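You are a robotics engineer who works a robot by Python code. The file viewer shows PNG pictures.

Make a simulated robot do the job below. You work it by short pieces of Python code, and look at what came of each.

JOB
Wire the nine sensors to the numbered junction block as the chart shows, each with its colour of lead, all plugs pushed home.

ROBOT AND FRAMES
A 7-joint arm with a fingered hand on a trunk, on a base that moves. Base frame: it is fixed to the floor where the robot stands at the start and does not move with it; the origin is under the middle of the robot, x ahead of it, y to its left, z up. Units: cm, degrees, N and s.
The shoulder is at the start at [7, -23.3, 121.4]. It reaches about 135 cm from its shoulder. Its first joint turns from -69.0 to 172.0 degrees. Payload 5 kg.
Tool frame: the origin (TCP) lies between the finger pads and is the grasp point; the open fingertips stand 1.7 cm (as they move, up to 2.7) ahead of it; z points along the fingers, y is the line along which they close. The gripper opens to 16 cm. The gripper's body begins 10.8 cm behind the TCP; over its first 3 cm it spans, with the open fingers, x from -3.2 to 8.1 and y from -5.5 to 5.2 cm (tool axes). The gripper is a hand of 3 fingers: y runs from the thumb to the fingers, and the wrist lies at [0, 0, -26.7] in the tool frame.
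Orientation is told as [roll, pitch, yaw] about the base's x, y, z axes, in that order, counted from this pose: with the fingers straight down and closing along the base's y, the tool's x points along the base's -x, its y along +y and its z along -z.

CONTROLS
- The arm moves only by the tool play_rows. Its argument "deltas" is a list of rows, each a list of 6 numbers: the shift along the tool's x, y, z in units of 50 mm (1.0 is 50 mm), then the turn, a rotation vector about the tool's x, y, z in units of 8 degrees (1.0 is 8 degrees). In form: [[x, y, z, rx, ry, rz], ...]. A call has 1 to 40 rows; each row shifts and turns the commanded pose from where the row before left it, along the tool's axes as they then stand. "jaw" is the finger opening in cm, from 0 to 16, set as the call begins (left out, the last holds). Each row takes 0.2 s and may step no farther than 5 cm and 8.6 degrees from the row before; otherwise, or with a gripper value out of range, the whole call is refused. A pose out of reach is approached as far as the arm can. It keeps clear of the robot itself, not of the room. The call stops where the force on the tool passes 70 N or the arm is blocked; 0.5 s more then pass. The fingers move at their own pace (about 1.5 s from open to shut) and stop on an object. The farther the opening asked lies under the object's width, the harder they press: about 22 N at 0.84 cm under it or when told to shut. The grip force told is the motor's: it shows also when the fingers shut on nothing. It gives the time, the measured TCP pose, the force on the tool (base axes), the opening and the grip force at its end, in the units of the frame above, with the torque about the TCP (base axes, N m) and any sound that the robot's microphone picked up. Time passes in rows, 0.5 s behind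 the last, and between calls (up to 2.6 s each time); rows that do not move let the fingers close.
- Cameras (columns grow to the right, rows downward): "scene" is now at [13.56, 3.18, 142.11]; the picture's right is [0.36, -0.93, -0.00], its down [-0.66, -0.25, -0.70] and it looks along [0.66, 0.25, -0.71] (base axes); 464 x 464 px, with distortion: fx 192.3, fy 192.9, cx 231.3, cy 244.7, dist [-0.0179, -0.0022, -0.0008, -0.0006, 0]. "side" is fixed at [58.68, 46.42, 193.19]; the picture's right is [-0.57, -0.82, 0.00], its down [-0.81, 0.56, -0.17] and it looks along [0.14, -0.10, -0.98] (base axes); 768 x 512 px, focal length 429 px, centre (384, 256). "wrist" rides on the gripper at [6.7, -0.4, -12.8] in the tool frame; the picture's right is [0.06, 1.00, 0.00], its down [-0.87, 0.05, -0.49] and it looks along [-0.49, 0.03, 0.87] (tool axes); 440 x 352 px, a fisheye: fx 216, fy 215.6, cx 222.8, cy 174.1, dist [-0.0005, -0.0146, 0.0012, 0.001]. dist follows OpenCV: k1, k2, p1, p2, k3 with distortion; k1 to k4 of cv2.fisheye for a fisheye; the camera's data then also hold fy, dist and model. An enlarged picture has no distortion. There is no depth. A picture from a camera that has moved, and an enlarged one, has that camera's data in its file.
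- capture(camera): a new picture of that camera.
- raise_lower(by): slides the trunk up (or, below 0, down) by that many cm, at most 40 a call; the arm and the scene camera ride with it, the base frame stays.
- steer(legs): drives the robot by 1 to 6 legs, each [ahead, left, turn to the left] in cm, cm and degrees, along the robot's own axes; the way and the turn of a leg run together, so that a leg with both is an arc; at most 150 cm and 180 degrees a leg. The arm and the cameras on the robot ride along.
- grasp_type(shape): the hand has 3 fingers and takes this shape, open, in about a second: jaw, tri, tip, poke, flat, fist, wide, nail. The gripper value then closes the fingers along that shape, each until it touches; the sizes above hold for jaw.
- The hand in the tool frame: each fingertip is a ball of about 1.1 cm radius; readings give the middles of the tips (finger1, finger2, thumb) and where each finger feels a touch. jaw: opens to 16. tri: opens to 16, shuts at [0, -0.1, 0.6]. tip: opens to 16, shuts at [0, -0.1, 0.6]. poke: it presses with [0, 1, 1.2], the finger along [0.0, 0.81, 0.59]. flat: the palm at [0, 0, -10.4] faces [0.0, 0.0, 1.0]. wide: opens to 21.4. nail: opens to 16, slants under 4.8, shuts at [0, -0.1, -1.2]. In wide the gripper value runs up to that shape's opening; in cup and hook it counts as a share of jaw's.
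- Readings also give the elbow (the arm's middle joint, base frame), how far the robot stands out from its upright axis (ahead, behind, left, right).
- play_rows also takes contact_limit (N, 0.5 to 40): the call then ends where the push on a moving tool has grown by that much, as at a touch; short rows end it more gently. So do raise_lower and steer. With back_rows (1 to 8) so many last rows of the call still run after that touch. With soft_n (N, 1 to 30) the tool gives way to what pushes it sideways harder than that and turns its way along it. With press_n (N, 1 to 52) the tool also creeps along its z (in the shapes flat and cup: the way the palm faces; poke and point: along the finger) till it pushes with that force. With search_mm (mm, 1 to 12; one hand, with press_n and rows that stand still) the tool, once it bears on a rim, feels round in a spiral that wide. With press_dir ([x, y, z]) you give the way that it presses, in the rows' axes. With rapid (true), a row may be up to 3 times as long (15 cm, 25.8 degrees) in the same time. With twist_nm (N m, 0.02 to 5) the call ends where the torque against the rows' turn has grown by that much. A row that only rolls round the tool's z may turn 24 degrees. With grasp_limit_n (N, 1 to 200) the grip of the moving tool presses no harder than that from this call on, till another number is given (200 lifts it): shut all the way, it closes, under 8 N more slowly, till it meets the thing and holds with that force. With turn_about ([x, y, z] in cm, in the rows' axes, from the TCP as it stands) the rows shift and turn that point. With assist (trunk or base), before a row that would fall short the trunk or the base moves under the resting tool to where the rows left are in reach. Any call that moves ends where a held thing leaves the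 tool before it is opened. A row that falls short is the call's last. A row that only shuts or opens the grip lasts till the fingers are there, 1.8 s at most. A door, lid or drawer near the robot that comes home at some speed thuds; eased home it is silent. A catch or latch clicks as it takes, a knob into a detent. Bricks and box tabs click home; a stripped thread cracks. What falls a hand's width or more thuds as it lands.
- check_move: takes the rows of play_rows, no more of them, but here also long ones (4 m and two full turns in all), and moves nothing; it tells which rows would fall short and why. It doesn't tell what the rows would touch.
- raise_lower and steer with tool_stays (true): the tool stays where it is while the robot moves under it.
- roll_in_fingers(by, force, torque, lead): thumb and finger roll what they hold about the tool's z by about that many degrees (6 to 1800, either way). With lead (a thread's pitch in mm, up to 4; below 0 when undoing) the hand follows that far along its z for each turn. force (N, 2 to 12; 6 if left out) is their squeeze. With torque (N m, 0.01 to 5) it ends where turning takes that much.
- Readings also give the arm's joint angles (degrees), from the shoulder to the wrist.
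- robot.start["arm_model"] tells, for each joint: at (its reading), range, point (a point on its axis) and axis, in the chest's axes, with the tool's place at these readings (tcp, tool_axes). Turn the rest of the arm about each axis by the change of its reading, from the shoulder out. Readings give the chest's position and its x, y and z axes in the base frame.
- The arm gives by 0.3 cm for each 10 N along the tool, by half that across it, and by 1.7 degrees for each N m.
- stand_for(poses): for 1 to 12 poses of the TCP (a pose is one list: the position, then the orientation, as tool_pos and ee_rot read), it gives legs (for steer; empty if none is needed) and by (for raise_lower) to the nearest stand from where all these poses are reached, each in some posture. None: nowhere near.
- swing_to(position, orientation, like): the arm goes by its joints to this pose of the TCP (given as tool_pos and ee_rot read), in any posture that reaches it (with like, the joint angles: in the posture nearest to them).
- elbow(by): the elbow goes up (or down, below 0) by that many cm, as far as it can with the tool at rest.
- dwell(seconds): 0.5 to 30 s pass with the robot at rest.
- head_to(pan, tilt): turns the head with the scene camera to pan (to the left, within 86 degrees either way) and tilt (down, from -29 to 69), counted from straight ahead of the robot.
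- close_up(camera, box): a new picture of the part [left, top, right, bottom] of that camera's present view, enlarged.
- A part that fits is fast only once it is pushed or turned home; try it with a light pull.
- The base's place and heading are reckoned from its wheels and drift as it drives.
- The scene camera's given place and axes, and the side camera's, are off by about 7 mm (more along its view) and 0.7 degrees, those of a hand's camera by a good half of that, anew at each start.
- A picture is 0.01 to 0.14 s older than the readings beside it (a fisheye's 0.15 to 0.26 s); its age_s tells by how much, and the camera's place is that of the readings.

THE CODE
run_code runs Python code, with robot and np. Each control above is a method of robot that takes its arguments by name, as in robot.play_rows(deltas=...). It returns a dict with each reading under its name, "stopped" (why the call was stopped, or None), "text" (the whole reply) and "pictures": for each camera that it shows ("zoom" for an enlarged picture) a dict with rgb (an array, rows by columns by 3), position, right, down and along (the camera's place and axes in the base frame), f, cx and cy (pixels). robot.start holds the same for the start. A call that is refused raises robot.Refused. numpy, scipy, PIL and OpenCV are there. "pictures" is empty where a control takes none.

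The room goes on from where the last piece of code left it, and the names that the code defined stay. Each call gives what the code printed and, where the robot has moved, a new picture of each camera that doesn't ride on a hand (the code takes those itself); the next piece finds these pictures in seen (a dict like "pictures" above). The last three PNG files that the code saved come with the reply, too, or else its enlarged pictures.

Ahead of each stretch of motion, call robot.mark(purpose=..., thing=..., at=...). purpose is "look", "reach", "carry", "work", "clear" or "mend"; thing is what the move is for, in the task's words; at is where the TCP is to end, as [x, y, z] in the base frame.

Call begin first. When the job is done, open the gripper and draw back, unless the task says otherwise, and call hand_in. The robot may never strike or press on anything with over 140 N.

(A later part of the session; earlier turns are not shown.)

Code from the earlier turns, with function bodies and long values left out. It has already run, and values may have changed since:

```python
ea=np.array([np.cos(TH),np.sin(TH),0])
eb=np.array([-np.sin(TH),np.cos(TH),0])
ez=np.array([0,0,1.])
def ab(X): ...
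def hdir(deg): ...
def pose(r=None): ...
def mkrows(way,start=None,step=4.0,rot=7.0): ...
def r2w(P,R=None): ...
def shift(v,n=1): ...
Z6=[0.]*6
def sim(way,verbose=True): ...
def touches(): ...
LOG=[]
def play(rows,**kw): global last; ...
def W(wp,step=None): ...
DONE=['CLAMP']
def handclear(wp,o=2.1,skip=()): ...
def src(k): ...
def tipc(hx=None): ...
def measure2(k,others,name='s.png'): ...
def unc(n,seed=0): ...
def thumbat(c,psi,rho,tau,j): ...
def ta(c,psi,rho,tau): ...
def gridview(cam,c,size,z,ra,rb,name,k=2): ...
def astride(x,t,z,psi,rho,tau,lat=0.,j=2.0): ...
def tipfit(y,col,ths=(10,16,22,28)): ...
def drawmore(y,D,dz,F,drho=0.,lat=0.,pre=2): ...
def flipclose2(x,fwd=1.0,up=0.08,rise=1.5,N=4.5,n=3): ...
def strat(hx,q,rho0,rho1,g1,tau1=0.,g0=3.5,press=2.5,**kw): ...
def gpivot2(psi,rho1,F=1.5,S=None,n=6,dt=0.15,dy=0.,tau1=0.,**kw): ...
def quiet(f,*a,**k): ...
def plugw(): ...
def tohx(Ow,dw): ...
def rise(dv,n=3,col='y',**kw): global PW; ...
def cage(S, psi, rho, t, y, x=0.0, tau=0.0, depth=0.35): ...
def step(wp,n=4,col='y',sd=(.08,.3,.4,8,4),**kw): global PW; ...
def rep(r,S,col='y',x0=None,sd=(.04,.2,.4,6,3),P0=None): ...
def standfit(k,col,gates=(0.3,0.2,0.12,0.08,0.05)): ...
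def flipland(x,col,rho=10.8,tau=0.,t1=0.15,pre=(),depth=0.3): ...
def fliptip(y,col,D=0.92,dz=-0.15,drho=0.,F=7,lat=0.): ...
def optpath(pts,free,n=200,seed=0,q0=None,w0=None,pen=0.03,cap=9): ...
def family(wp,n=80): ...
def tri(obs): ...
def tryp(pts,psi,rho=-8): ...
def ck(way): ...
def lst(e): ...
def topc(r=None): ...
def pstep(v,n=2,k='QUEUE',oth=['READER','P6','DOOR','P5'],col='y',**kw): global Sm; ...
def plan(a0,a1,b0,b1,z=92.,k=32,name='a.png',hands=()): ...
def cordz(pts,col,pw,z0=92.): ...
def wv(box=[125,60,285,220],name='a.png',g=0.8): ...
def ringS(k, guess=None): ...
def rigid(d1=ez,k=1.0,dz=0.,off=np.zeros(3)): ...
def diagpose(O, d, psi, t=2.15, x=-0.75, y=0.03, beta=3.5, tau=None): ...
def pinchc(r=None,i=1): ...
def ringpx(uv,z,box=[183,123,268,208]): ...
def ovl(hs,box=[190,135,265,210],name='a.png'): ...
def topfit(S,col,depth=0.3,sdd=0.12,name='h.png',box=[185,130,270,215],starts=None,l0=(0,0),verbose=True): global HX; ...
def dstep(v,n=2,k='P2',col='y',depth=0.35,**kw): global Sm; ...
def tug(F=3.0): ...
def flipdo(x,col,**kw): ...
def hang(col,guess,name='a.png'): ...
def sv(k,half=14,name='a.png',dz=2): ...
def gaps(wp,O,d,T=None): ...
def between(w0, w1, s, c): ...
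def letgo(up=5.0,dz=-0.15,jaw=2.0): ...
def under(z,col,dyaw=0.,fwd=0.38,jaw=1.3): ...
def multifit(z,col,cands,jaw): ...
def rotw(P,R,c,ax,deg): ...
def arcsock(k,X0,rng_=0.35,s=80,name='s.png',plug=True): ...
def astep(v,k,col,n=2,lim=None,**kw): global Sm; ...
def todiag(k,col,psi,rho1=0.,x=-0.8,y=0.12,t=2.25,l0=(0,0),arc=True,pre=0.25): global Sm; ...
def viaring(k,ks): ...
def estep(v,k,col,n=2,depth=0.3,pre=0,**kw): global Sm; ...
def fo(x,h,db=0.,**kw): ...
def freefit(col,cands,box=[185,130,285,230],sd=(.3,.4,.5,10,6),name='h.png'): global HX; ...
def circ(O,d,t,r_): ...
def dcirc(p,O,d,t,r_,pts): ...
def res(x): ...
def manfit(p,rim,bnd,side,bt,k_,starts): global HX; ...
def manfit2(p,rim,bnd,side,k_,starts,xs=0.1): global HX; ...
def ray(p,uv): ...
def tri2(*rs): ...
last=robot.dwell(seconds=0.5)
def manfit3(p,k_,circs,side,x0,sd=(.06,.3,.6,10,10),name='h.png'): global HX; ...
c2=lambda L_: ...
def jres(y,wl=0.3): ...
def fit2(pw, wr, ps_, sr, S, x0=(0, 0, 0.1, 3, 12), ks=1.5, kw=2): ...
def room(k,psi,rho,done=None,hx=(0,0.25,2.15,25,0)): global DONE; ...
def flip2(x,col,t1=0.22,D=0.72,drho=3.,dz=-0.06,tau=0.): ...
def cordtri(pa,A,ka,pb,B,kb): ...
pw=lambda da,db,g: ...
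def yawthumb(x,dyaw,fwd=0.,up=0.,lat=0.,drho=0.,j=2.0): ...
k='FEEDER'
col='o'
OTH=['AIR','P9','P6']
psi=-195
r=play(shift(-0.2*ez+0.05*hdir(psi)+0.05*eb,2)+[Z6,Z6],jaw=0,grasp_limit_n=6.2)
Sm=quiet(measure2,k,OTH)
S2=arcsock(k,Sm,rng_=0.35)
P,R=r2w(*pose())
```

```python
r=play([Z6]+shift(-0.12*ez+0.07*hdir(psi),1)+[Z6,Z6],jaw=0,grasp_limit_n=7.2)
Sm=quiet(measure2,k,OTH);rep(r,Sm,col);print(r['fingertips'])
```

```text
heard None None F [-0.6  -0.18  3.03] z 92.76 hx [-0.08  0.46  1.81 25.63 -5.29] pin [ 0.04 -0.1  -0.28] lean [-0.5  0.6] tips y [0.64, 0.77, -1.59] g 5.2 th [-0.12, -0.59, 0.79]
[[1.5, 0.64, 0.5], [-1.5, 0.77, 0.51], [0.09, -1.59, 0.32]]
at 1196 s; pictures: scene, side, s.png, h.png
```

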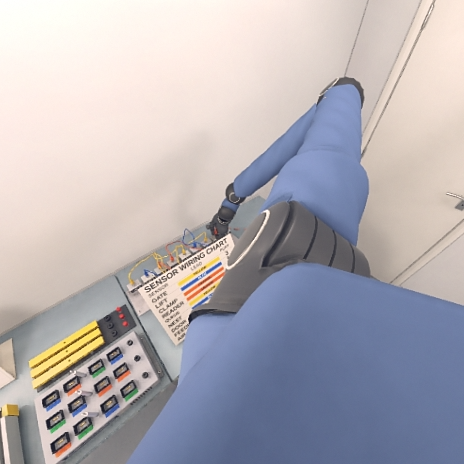

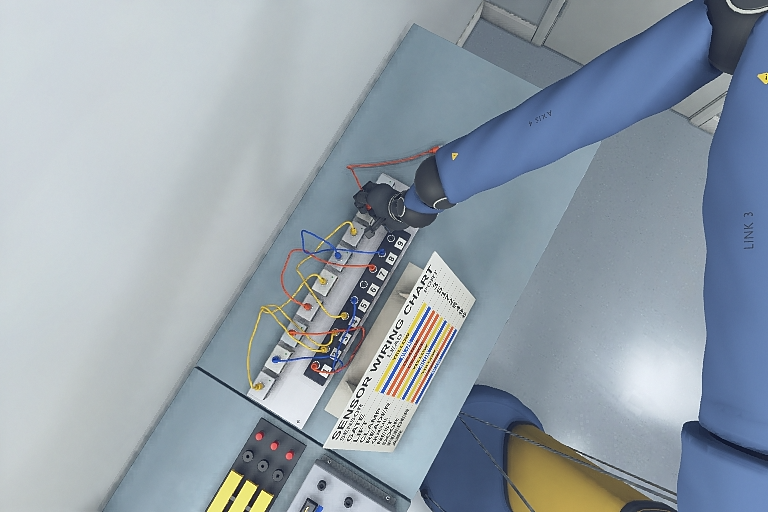

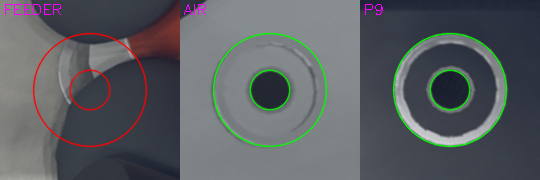

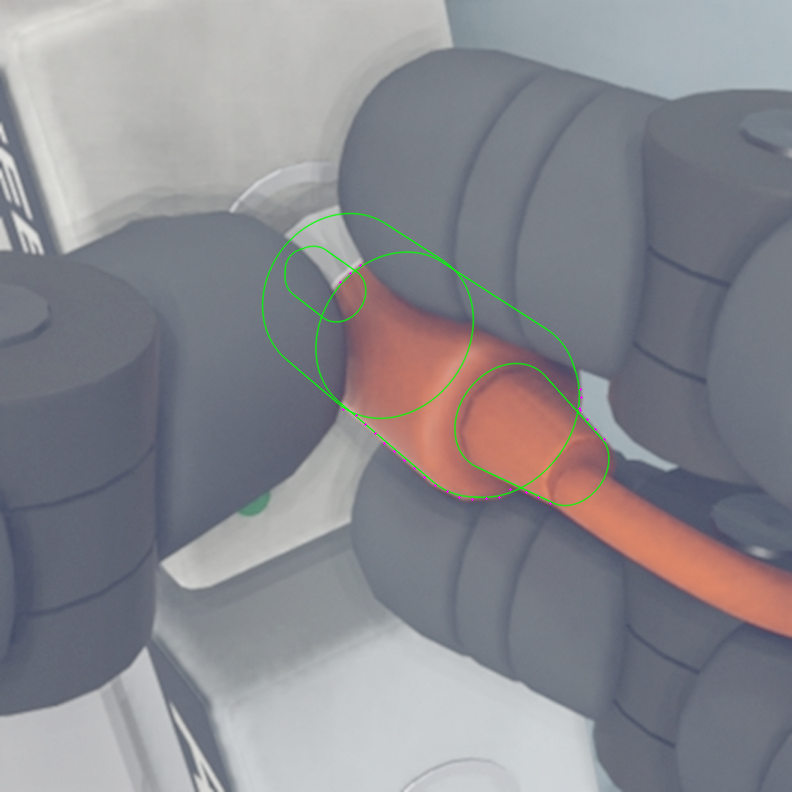

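```python
r=play(shift(-0.05*ez,1)+[Z6,Z6,Z6],jaw=1.45,grasp_limit_n=6);print(r['fingertips'],r.get('touch'),r['mean force'])
Sm=quiet(measure2,k,OTH);x=topfit(Sm,col,depth=0.3,sdd=0.15);O,d=plugw();print(gaps(r2w(*pose()),O,d))
```

```text
[[1.53, 1.82, 0.75], [-1.47, 1.84, 0.72], [-0.05, -1.82, 0.47]] [None, None, [-0.77, -1.92, 1.91]] [0.41, -0.47, 1.85]
topfit lean [ 5.2 -0.6] depth 0.21 pin off [ 0.04 -0.01] q 170 hx [-0.05  0.69  1.69 31.54 -5.52]
(array([0.22, 0.16, 0.43]), array([2.3 , 2.05, 0.49]))
at 1197 s; pictures: scene, side, s.png, h.png
```

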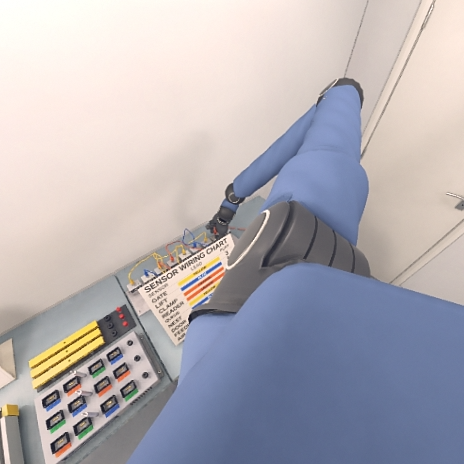

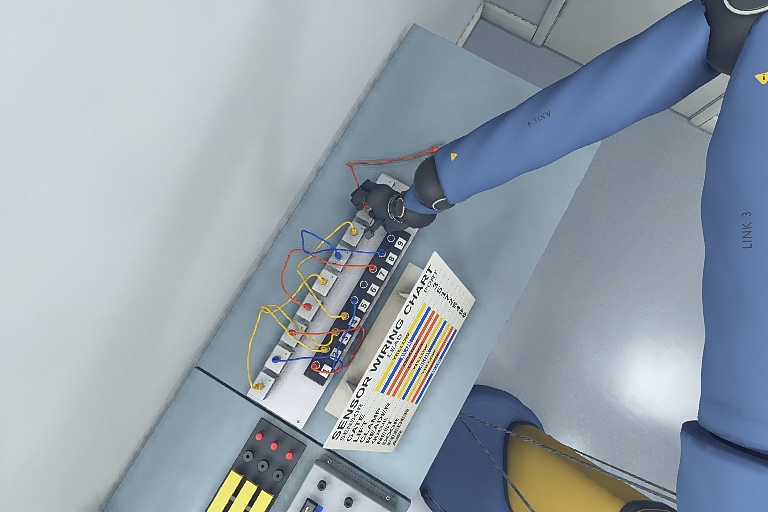

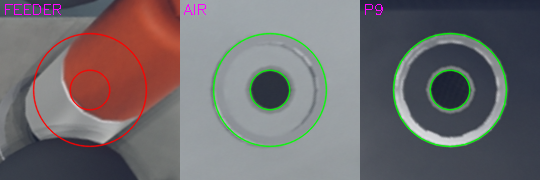

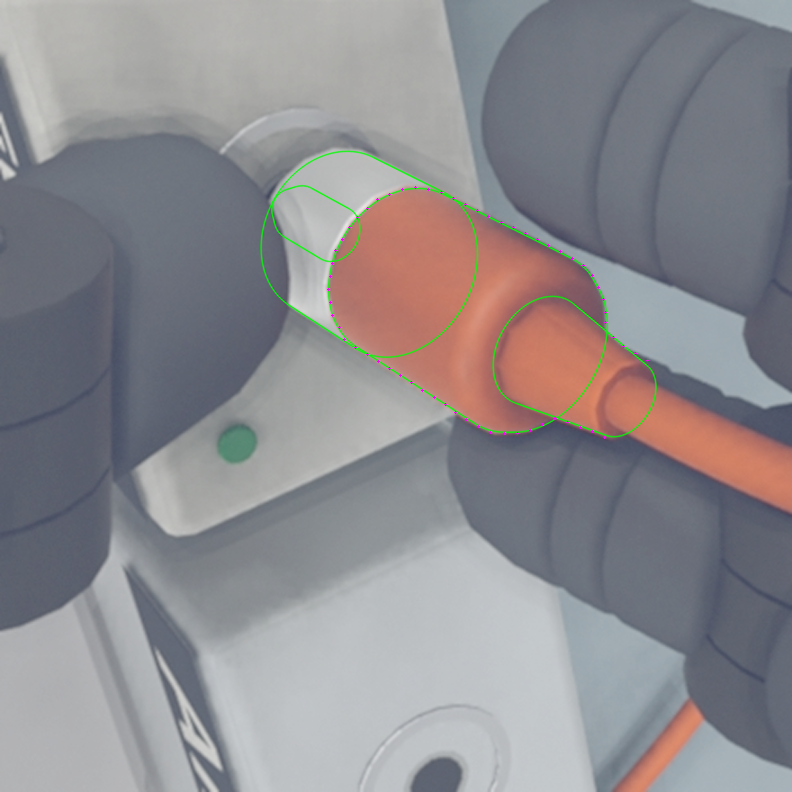

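```python
x=todiag(k,col,psi,arc=False,l0=(5,0),y=0.05)
```

```text
gaps [0.15, 0.12, 0.12, 0.15, 0.2, 0.23] sens 2.0 block 6.6 wall 12.6 table 8.1 plug 4.1 DOOR
    [92. -5. 94.] [ 34.  91. -62.  99. -62.  -4. 140.] m 22 chart 7.0 wall 13.4
t 1199.4 stopped: None
  tool_pos [85.36, 32.92, 93.39] | ee_rot [0.1, 0.3, -80.6] | ft_force [-0.9, 0.0, -0.2] | torque [-0.01, 0.01, 0.01] | opening 1.28 | grip_force 0.0 | fingertips [[1.53, 1.82, 0.75], [-1.47, 1.84, 0.72], [0.03, -1.88, 0.51]] | joint angles [33.9, 91.8, -62.6, 99.7, -61.1, -3.5, 140.4] | elbow [63.76, 2.03, 150.86]
  * joints allow a turn about the tool's z of [30.0, -310.0]
   pinch ab [91.18 -5.73 92.86] psi 50.1 tilt 0.3 roll -2.8 elbow ab [ 59. -24. 151.] chart 14.6 wall 13.8
topfit lean [9.6 1.6] depth 0.34 pin off [ 0.05 -0.01] q 138 hx [-0.54  0.33  2.34  8.96 -4.36]
(array([0.91, 0.14, 0.5 ]), array([2.58, 2.39, 2.13])) None
at 1200 s; pictures: scene, side, s.png, h.png
```

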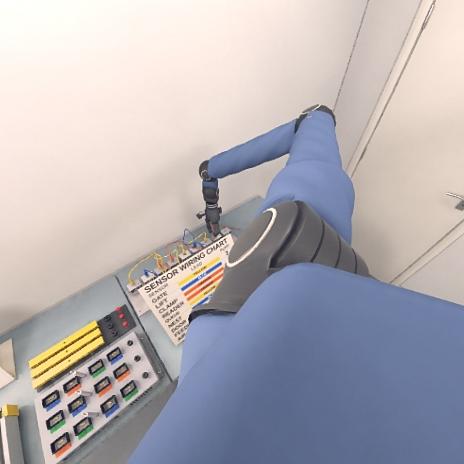

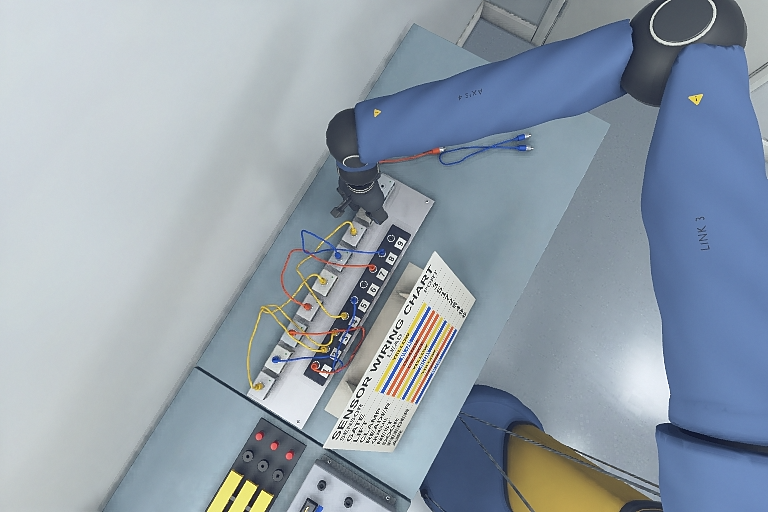

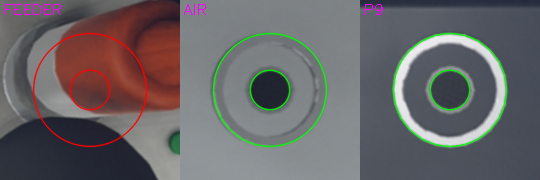

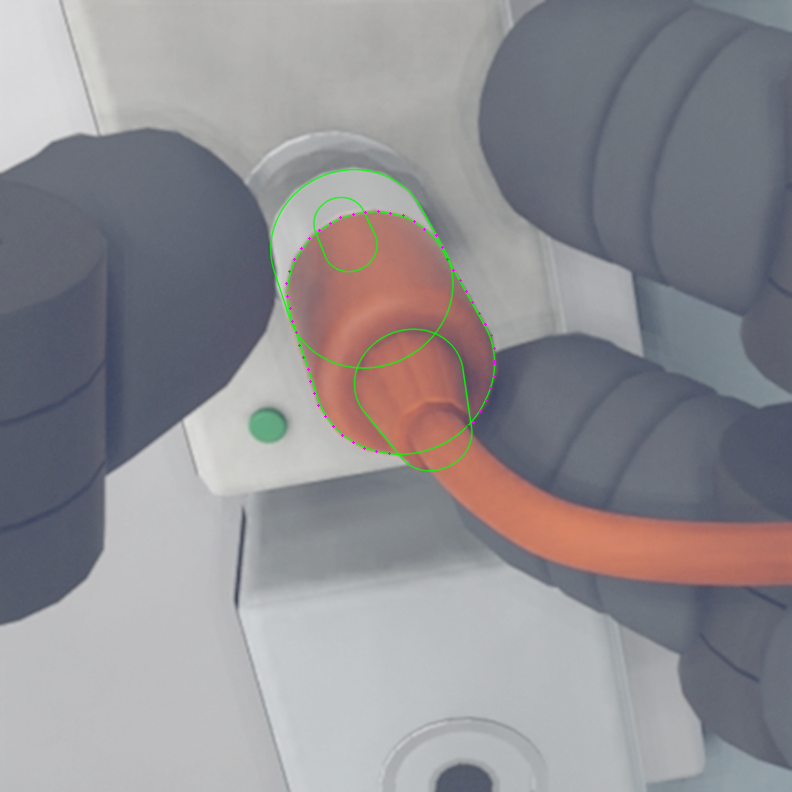

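```python
P,R=pose();r=play(shift(R@np.array([0.2,-0.12,0]),2)+[Z6]*4,jaw=0,grasp_limit_n=6);print(r['fingertips'],r.get('touch'),ab(np.array(r['mean force'])),r['grip_force'])
Sm=quiet(measure2,k,OTH);x=topfit(Sm,col,depth=0.3,sdd=0.15,l0=(6,1))
```

```text
[[1.47, 0.37, 0.61], [-1.46, 1.6, 0.68], [-0.04, -1.43, 0.51]] [None, [-1.11, 0.9, 0.59], [-0.44, -0.39, 0.59]] [-0.81 -0.77  0.07] 2.5
topfit lean [10.   5.9] depth 0.21 pin off [-0.01 -0.02] q 81 hx [-0.59  0.28  2.35  8.17 -8.57]
at 1204 s; pictures: scene, side, s.png, h.png
```

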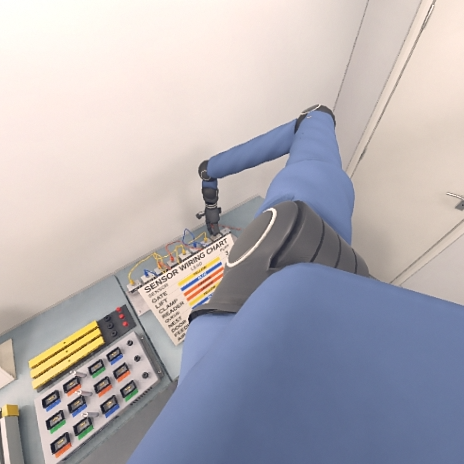

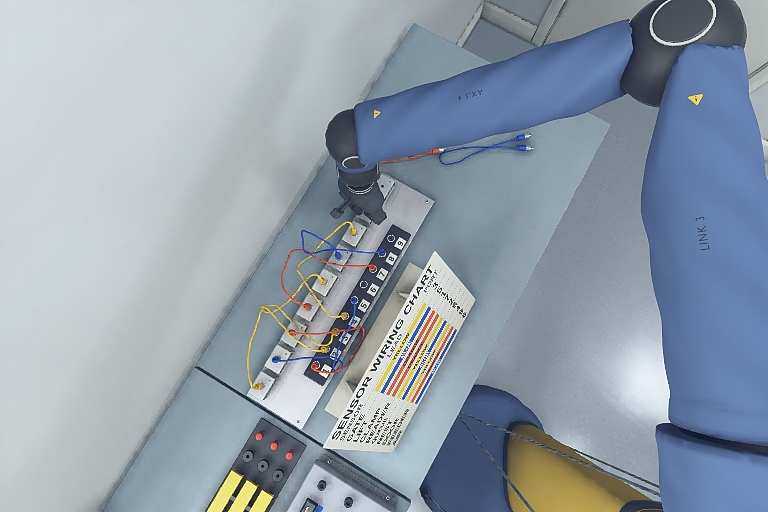

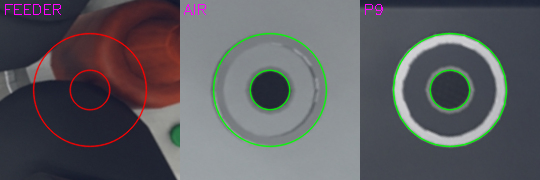

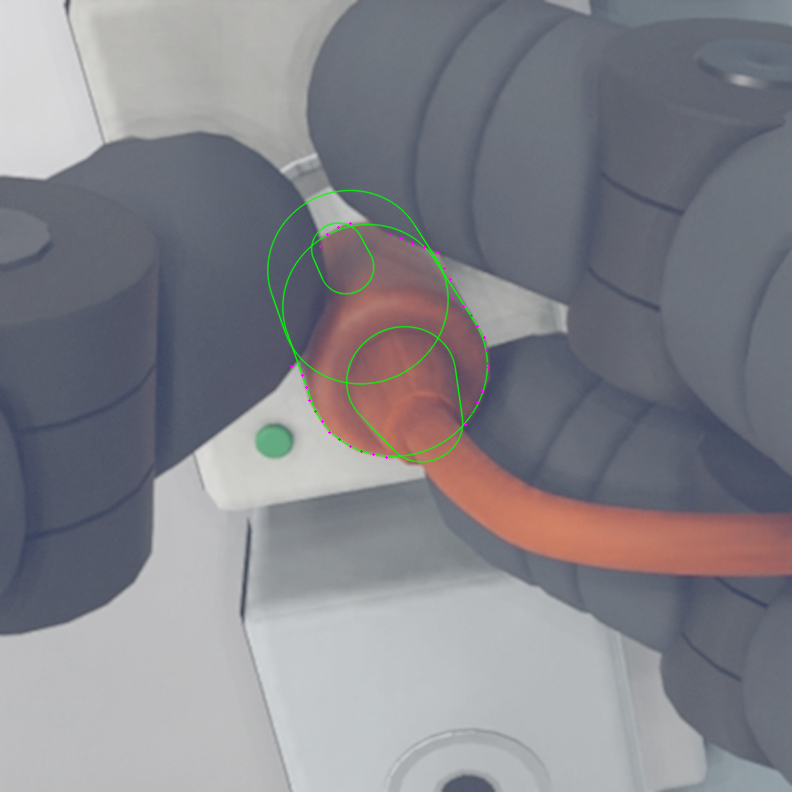

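```python
P,R=r2w(*pose());w1=rigid(k=0.9,dz=-0.1,off=R@np.array([-0.03,-0.14,0]));print(handclear(w1,0.5),sim([w1]))
r=play(mkrows([W(w1,0.2)],rot=3)+[Z6]*3,jaw=0,grasp_limit_n=16);print(r['fingertips'],r.get('touch'),ab(np.array(r['mean force'])),r['grip_force'])
Sm=quiet(measure2,k,OTH);x=topfit(Sm,col,depth=0.3,sdd=0.15,l0=(1,1))
```

```text
[91. -5. 93.] [ 31.  98. -68. 105. -42.  -4. 140.] m 31 chart 11.8 wall 16.1
sens 1.7 block 6.2 wall 14.3 table 7.9 plug 3.7 DOOR (31.27774779223135, 11.772648148996463, 16.13386370992272, 0.008735747802140044)
[[1.45, -0.05, 0.43], [-1.51, 1.71, 0.71], [-0.07, -1.11, 0.49]] [None, [-1.16, 1.06, 0.65], [0.04, -0.22, 0.46]] [ 0.96 -0.61  1.67] 15.5
topfit lean [ 3.4 -4. ] depth 0.30 pin off [ 0.01 -0.  ] q 58 hx [-0.6   0.57  2.35 11.43 -4.76]
at 1205 s; pictures: scene, side, s.png, h.png
```

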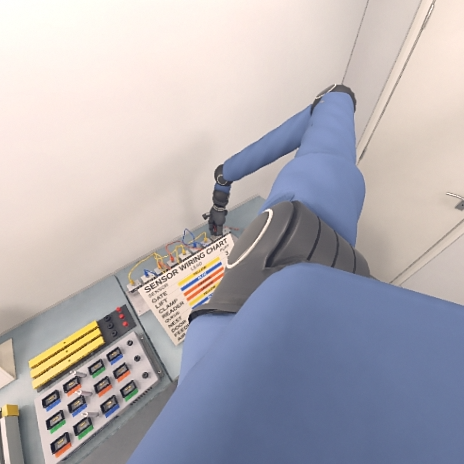

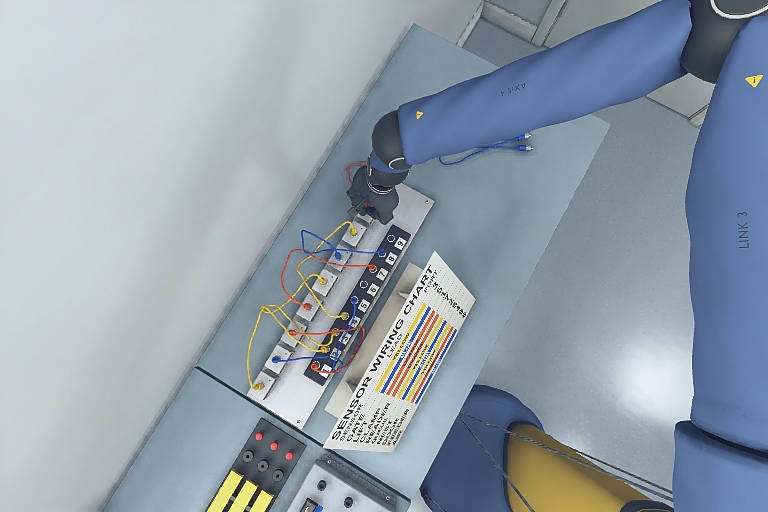

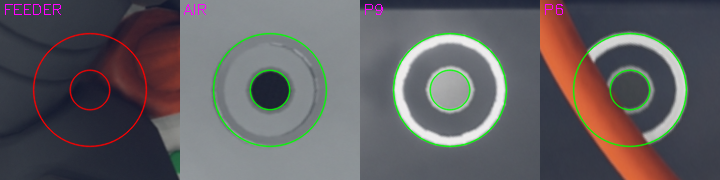

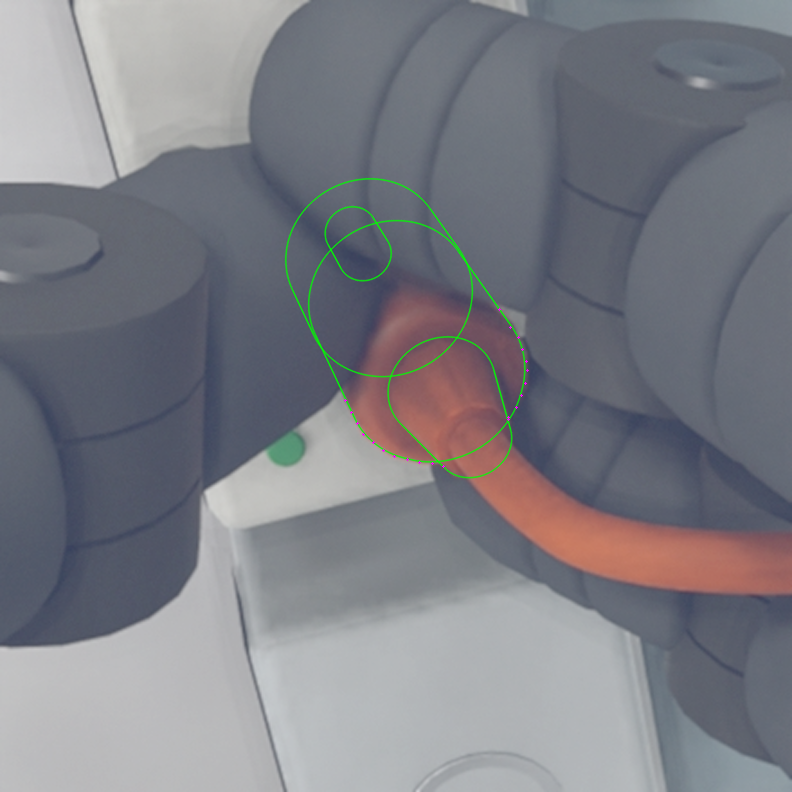

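```python
x=dstep(-0.75*ez-0.06*ea+0.1*eb,4,k=k,col=col,depth=0.5,jaw=0)
```

```text
heard None None F [-0.15 -1.   11.16] down 0.28 z 93.22 [None, [-1.04, 1.09, 0.63], [-0.03, -0.25, 0.55]] [-0.05, 1.71, -0.98] 15.7
topfit lean [ 3.1 -4.7] depth 0.53 pin off [ 0.01 -0.  ] q 61 hx [-0.62  0.62  2.22 11.46 -3.9 ]
at 1207 s; pictures: scene, side, s.png, h.png
```

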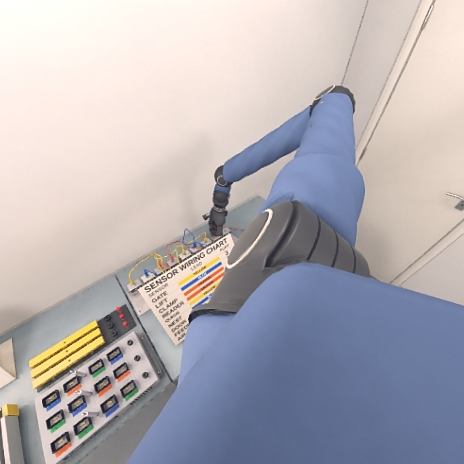

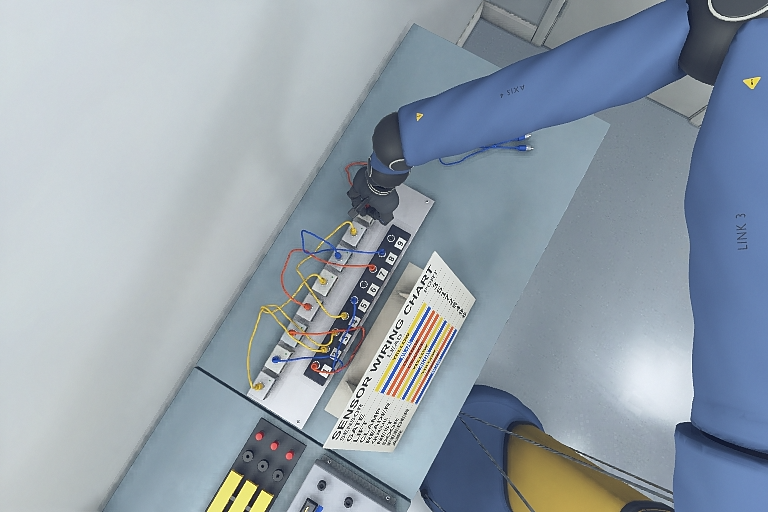

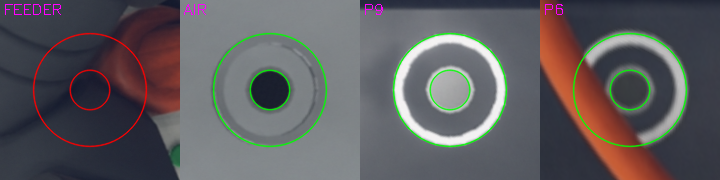

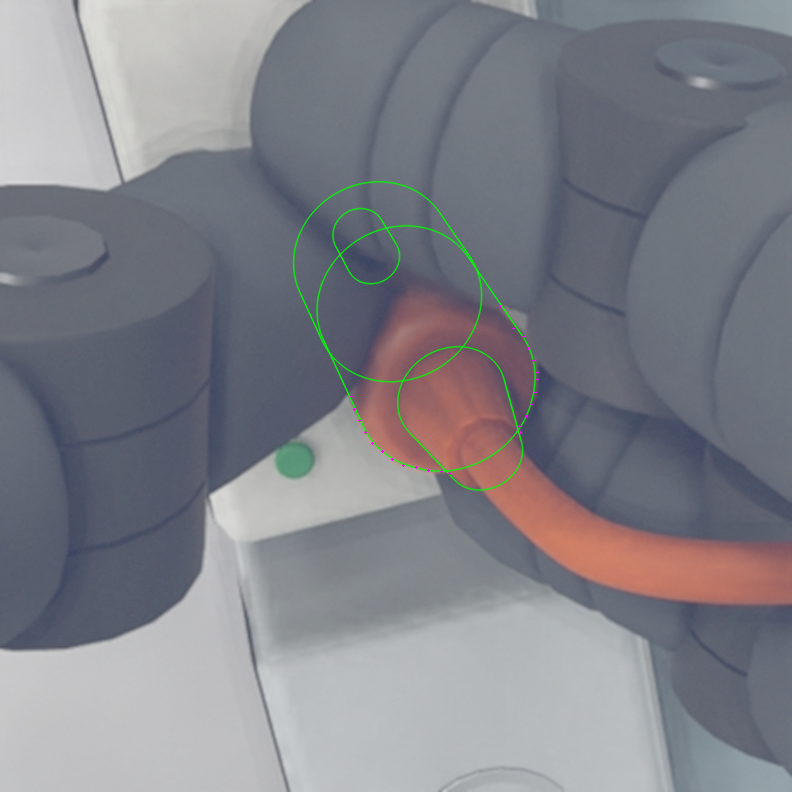

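```python
x=dstep(-0.48*ez-0.04*ea+0.04*eb,3,k=k,col=col,depth=0.7,jaw=0)
```

```text
heard snap None F [ 0.1  -0.62  9.91] down 0.58 z 92.64 [None, [-1.04, 1.08, 0.62], [-0.04, -0.19, 0.42]] [-0.05, 1.71, -0.98] 15.7
topfit lean [ 3.  -1.4] depth 0.89 pin off [ 0.   -0.01] q 58 hx [-0.6   0.63  2.12 10.57 -7.04]
at 1208 s; pictures: scene, side, s.png, h.png
```

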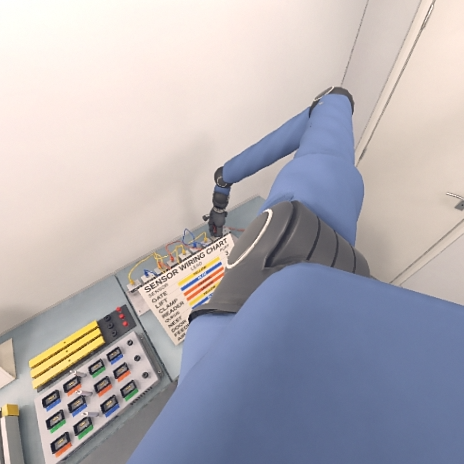

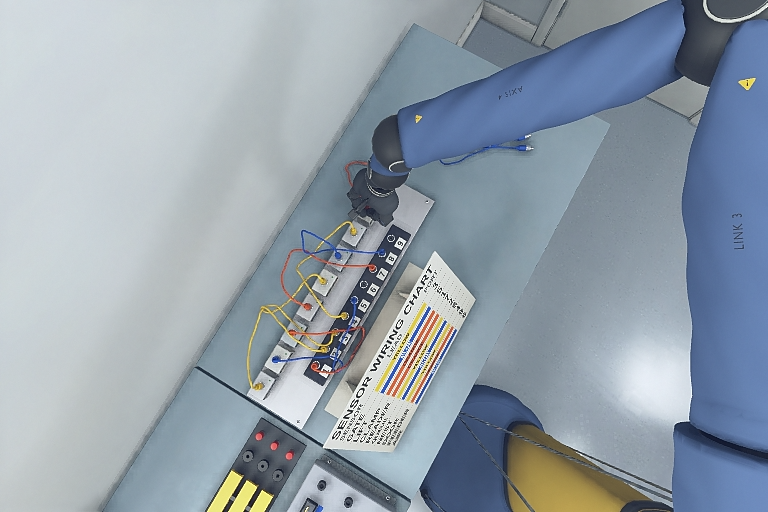

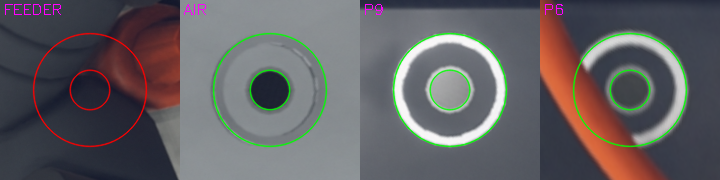

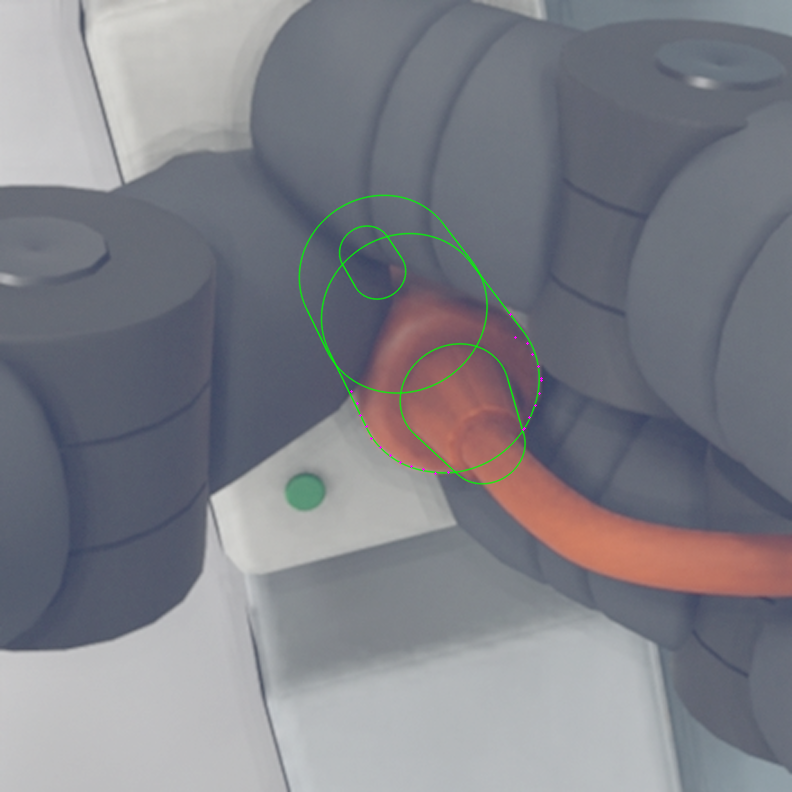

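```python
x=dstep(0.8*ez,4,k=k,col=col,depth=0.85,jaw=0)
```

```text
heard None None F [-0.12 -1.4  -0.29] down -0.30 z 92.94 [None, [-1.1, 1.07, 0.69], [-0.03, -0.17, 0.46]] [-0.05, 1.71, -1.06] 16.4
topfit lean [ 2.6 -1.2] depth 0.95 pin off [0.01 0.  ] q 56 hx [-0.61  0.63  2.34  9.94 -7.15]
at 1209 s; pictures: scene, side, s.png, h.png
```

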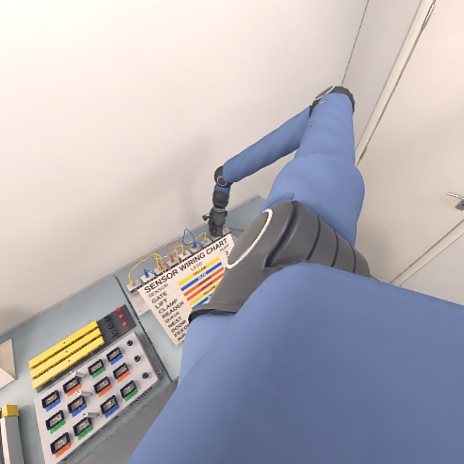

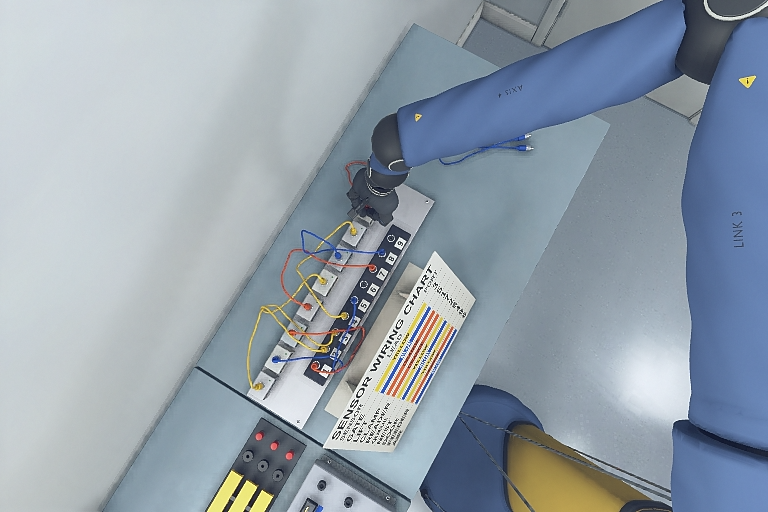

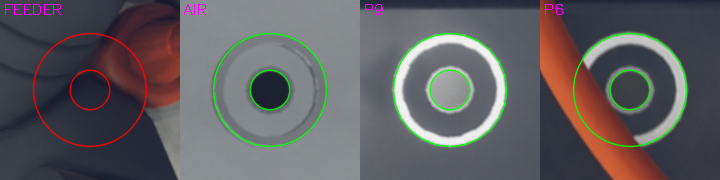

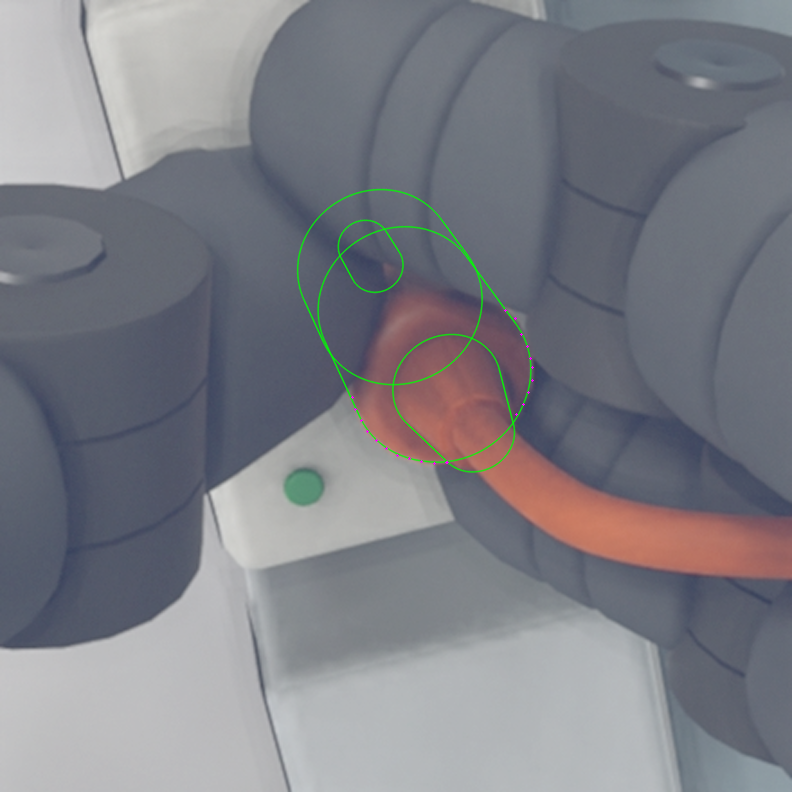

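```python
x=dstep(0.3*ez,2,k=k,col=col,depth=0.85,jaw=0)
```

```text
heard None None F [-0.27 -0.41 -3.24] down -0.16 z 93.10 [None, [-1.13, 1.09, 0.69], [0.12, -0.23, 0.37]] [-0.05, 1.65, -1.06] 16.0
topfit lean [2.5 0.8] depth 0.91 pin off [0. 0.] q 44 hx [-0.56  0.63  2.52  9.2  -9.17]
at 1210 s; pictures: scene, side, s.png, h.png
```

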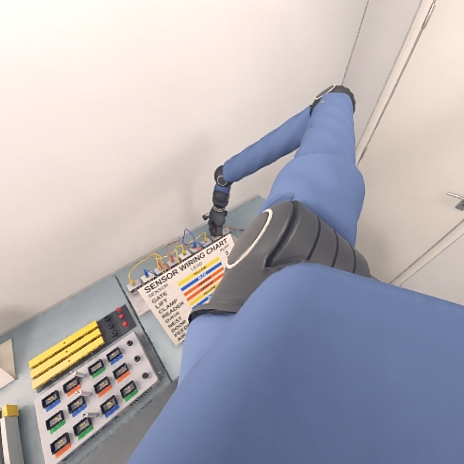

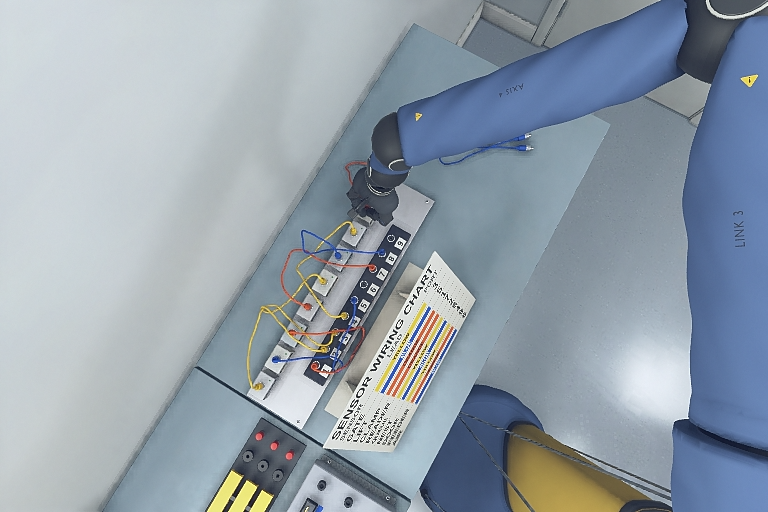

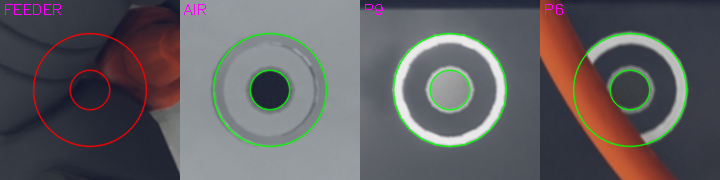

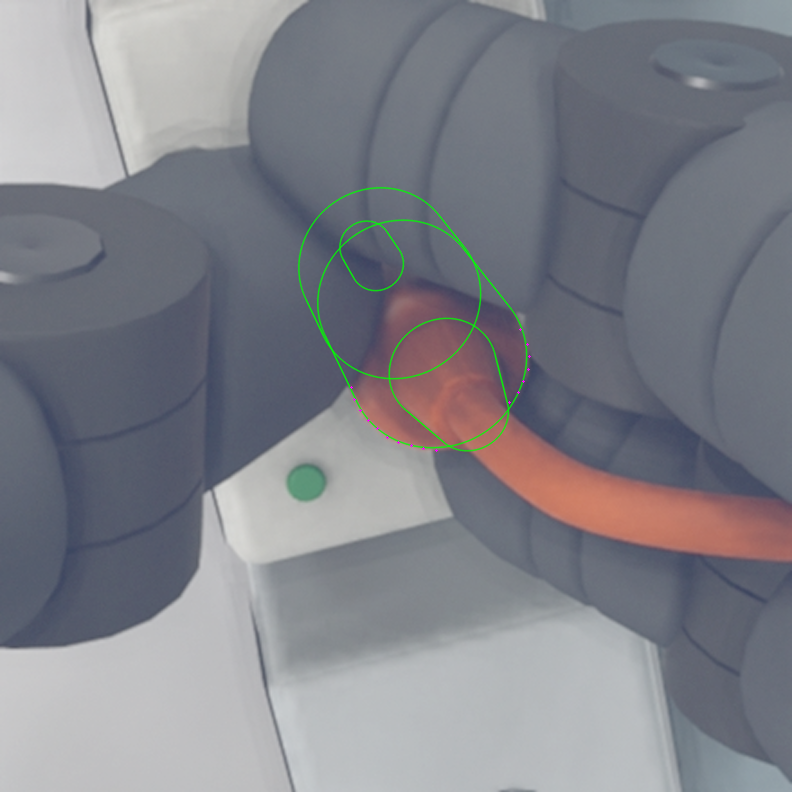

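```python
DONE.append('FEEDER')
robot.mark(purpose='clear',thing='orange plug in FEEDER',at=[float(v) for v in pose()[0]+9*ez])
P,R=r2w(*pose());print(sim([(P+9*ez,R)]))
r=letgo(up=9,dz=0,jaw=2.0)
wv([0,0,440,352],'a.png',0.7)
```

```text
[ 91.  -5. 102.] [ 34. 103. -64. 110. -49.  -0. 143.] m 29 chart 12.3 wall 17.4
(29.426218204134724, 12.252806230844154, 17.445908785337494, 0.005794845279371922)
let go None [-0.62 -0.37  0.3 ] None None
at 1212 s; pictures: scene, side, a.png
```

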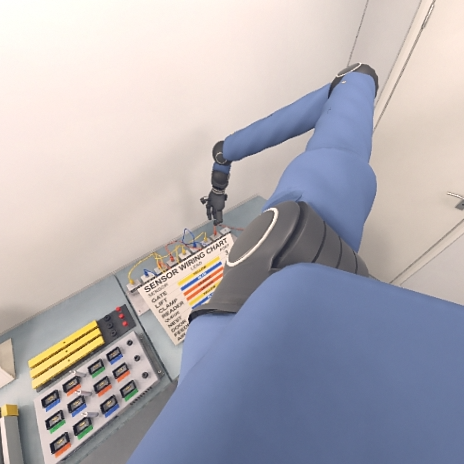

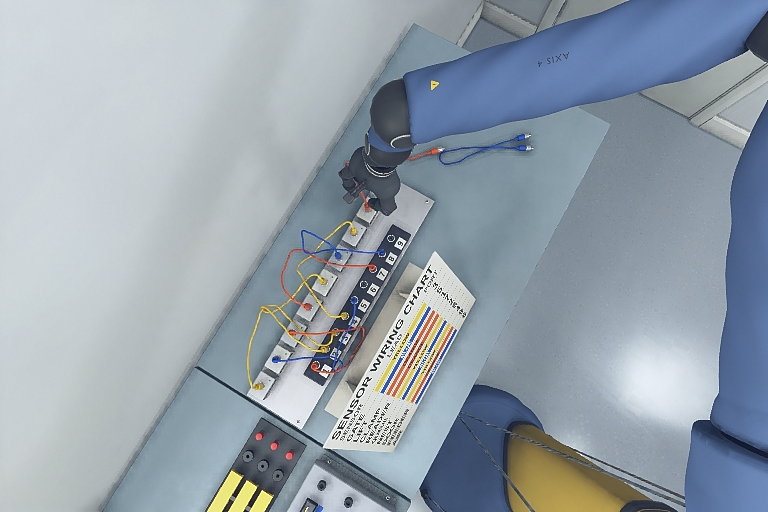

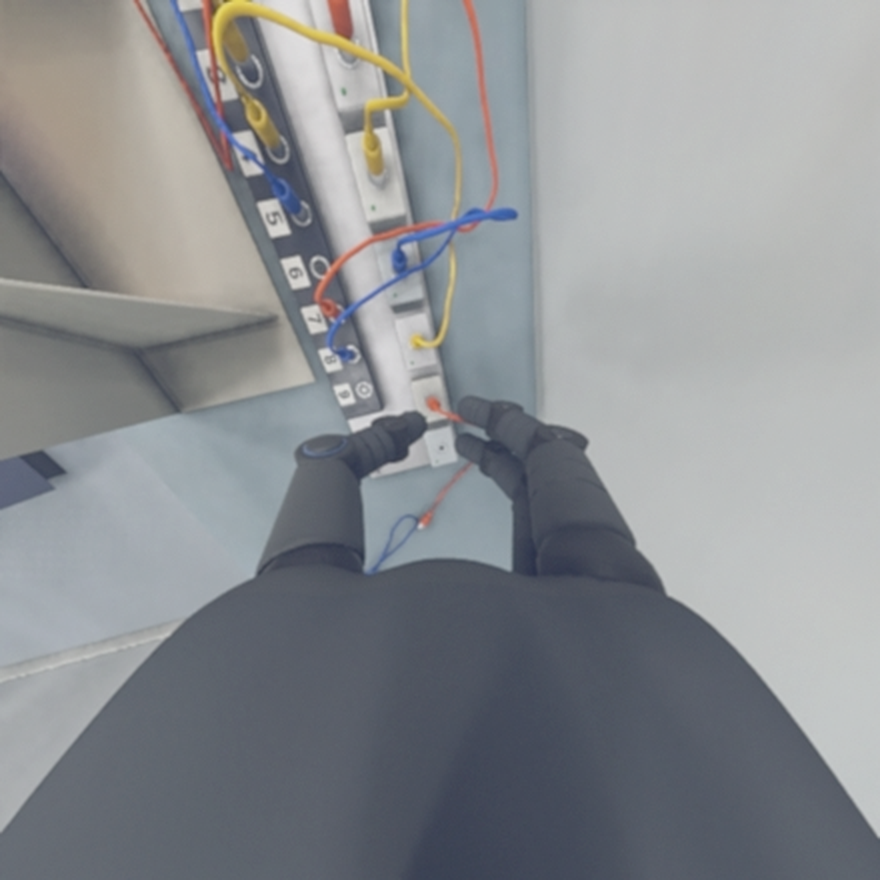

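```python
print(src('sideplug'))
plan(76,100,-40,-16,z=84.6,k=36,name='a.png')
wv([180,180,280,280],'b.png',0.7)
```

```text
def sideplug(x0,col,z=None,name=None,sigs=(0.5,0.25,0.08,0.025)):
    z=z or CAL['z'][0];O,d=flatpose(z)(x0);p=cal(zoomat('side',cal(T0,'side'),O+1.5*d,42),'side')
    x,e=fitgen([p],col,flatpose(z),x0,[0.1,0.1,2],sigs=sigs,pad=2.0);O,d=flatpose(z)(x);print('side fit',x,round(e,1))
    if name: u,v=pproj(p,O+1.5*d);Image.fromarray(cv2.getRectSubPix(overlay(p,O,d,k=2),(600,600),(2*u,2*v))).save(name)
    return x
at 1212 s; pictures: a.png, b.png
```

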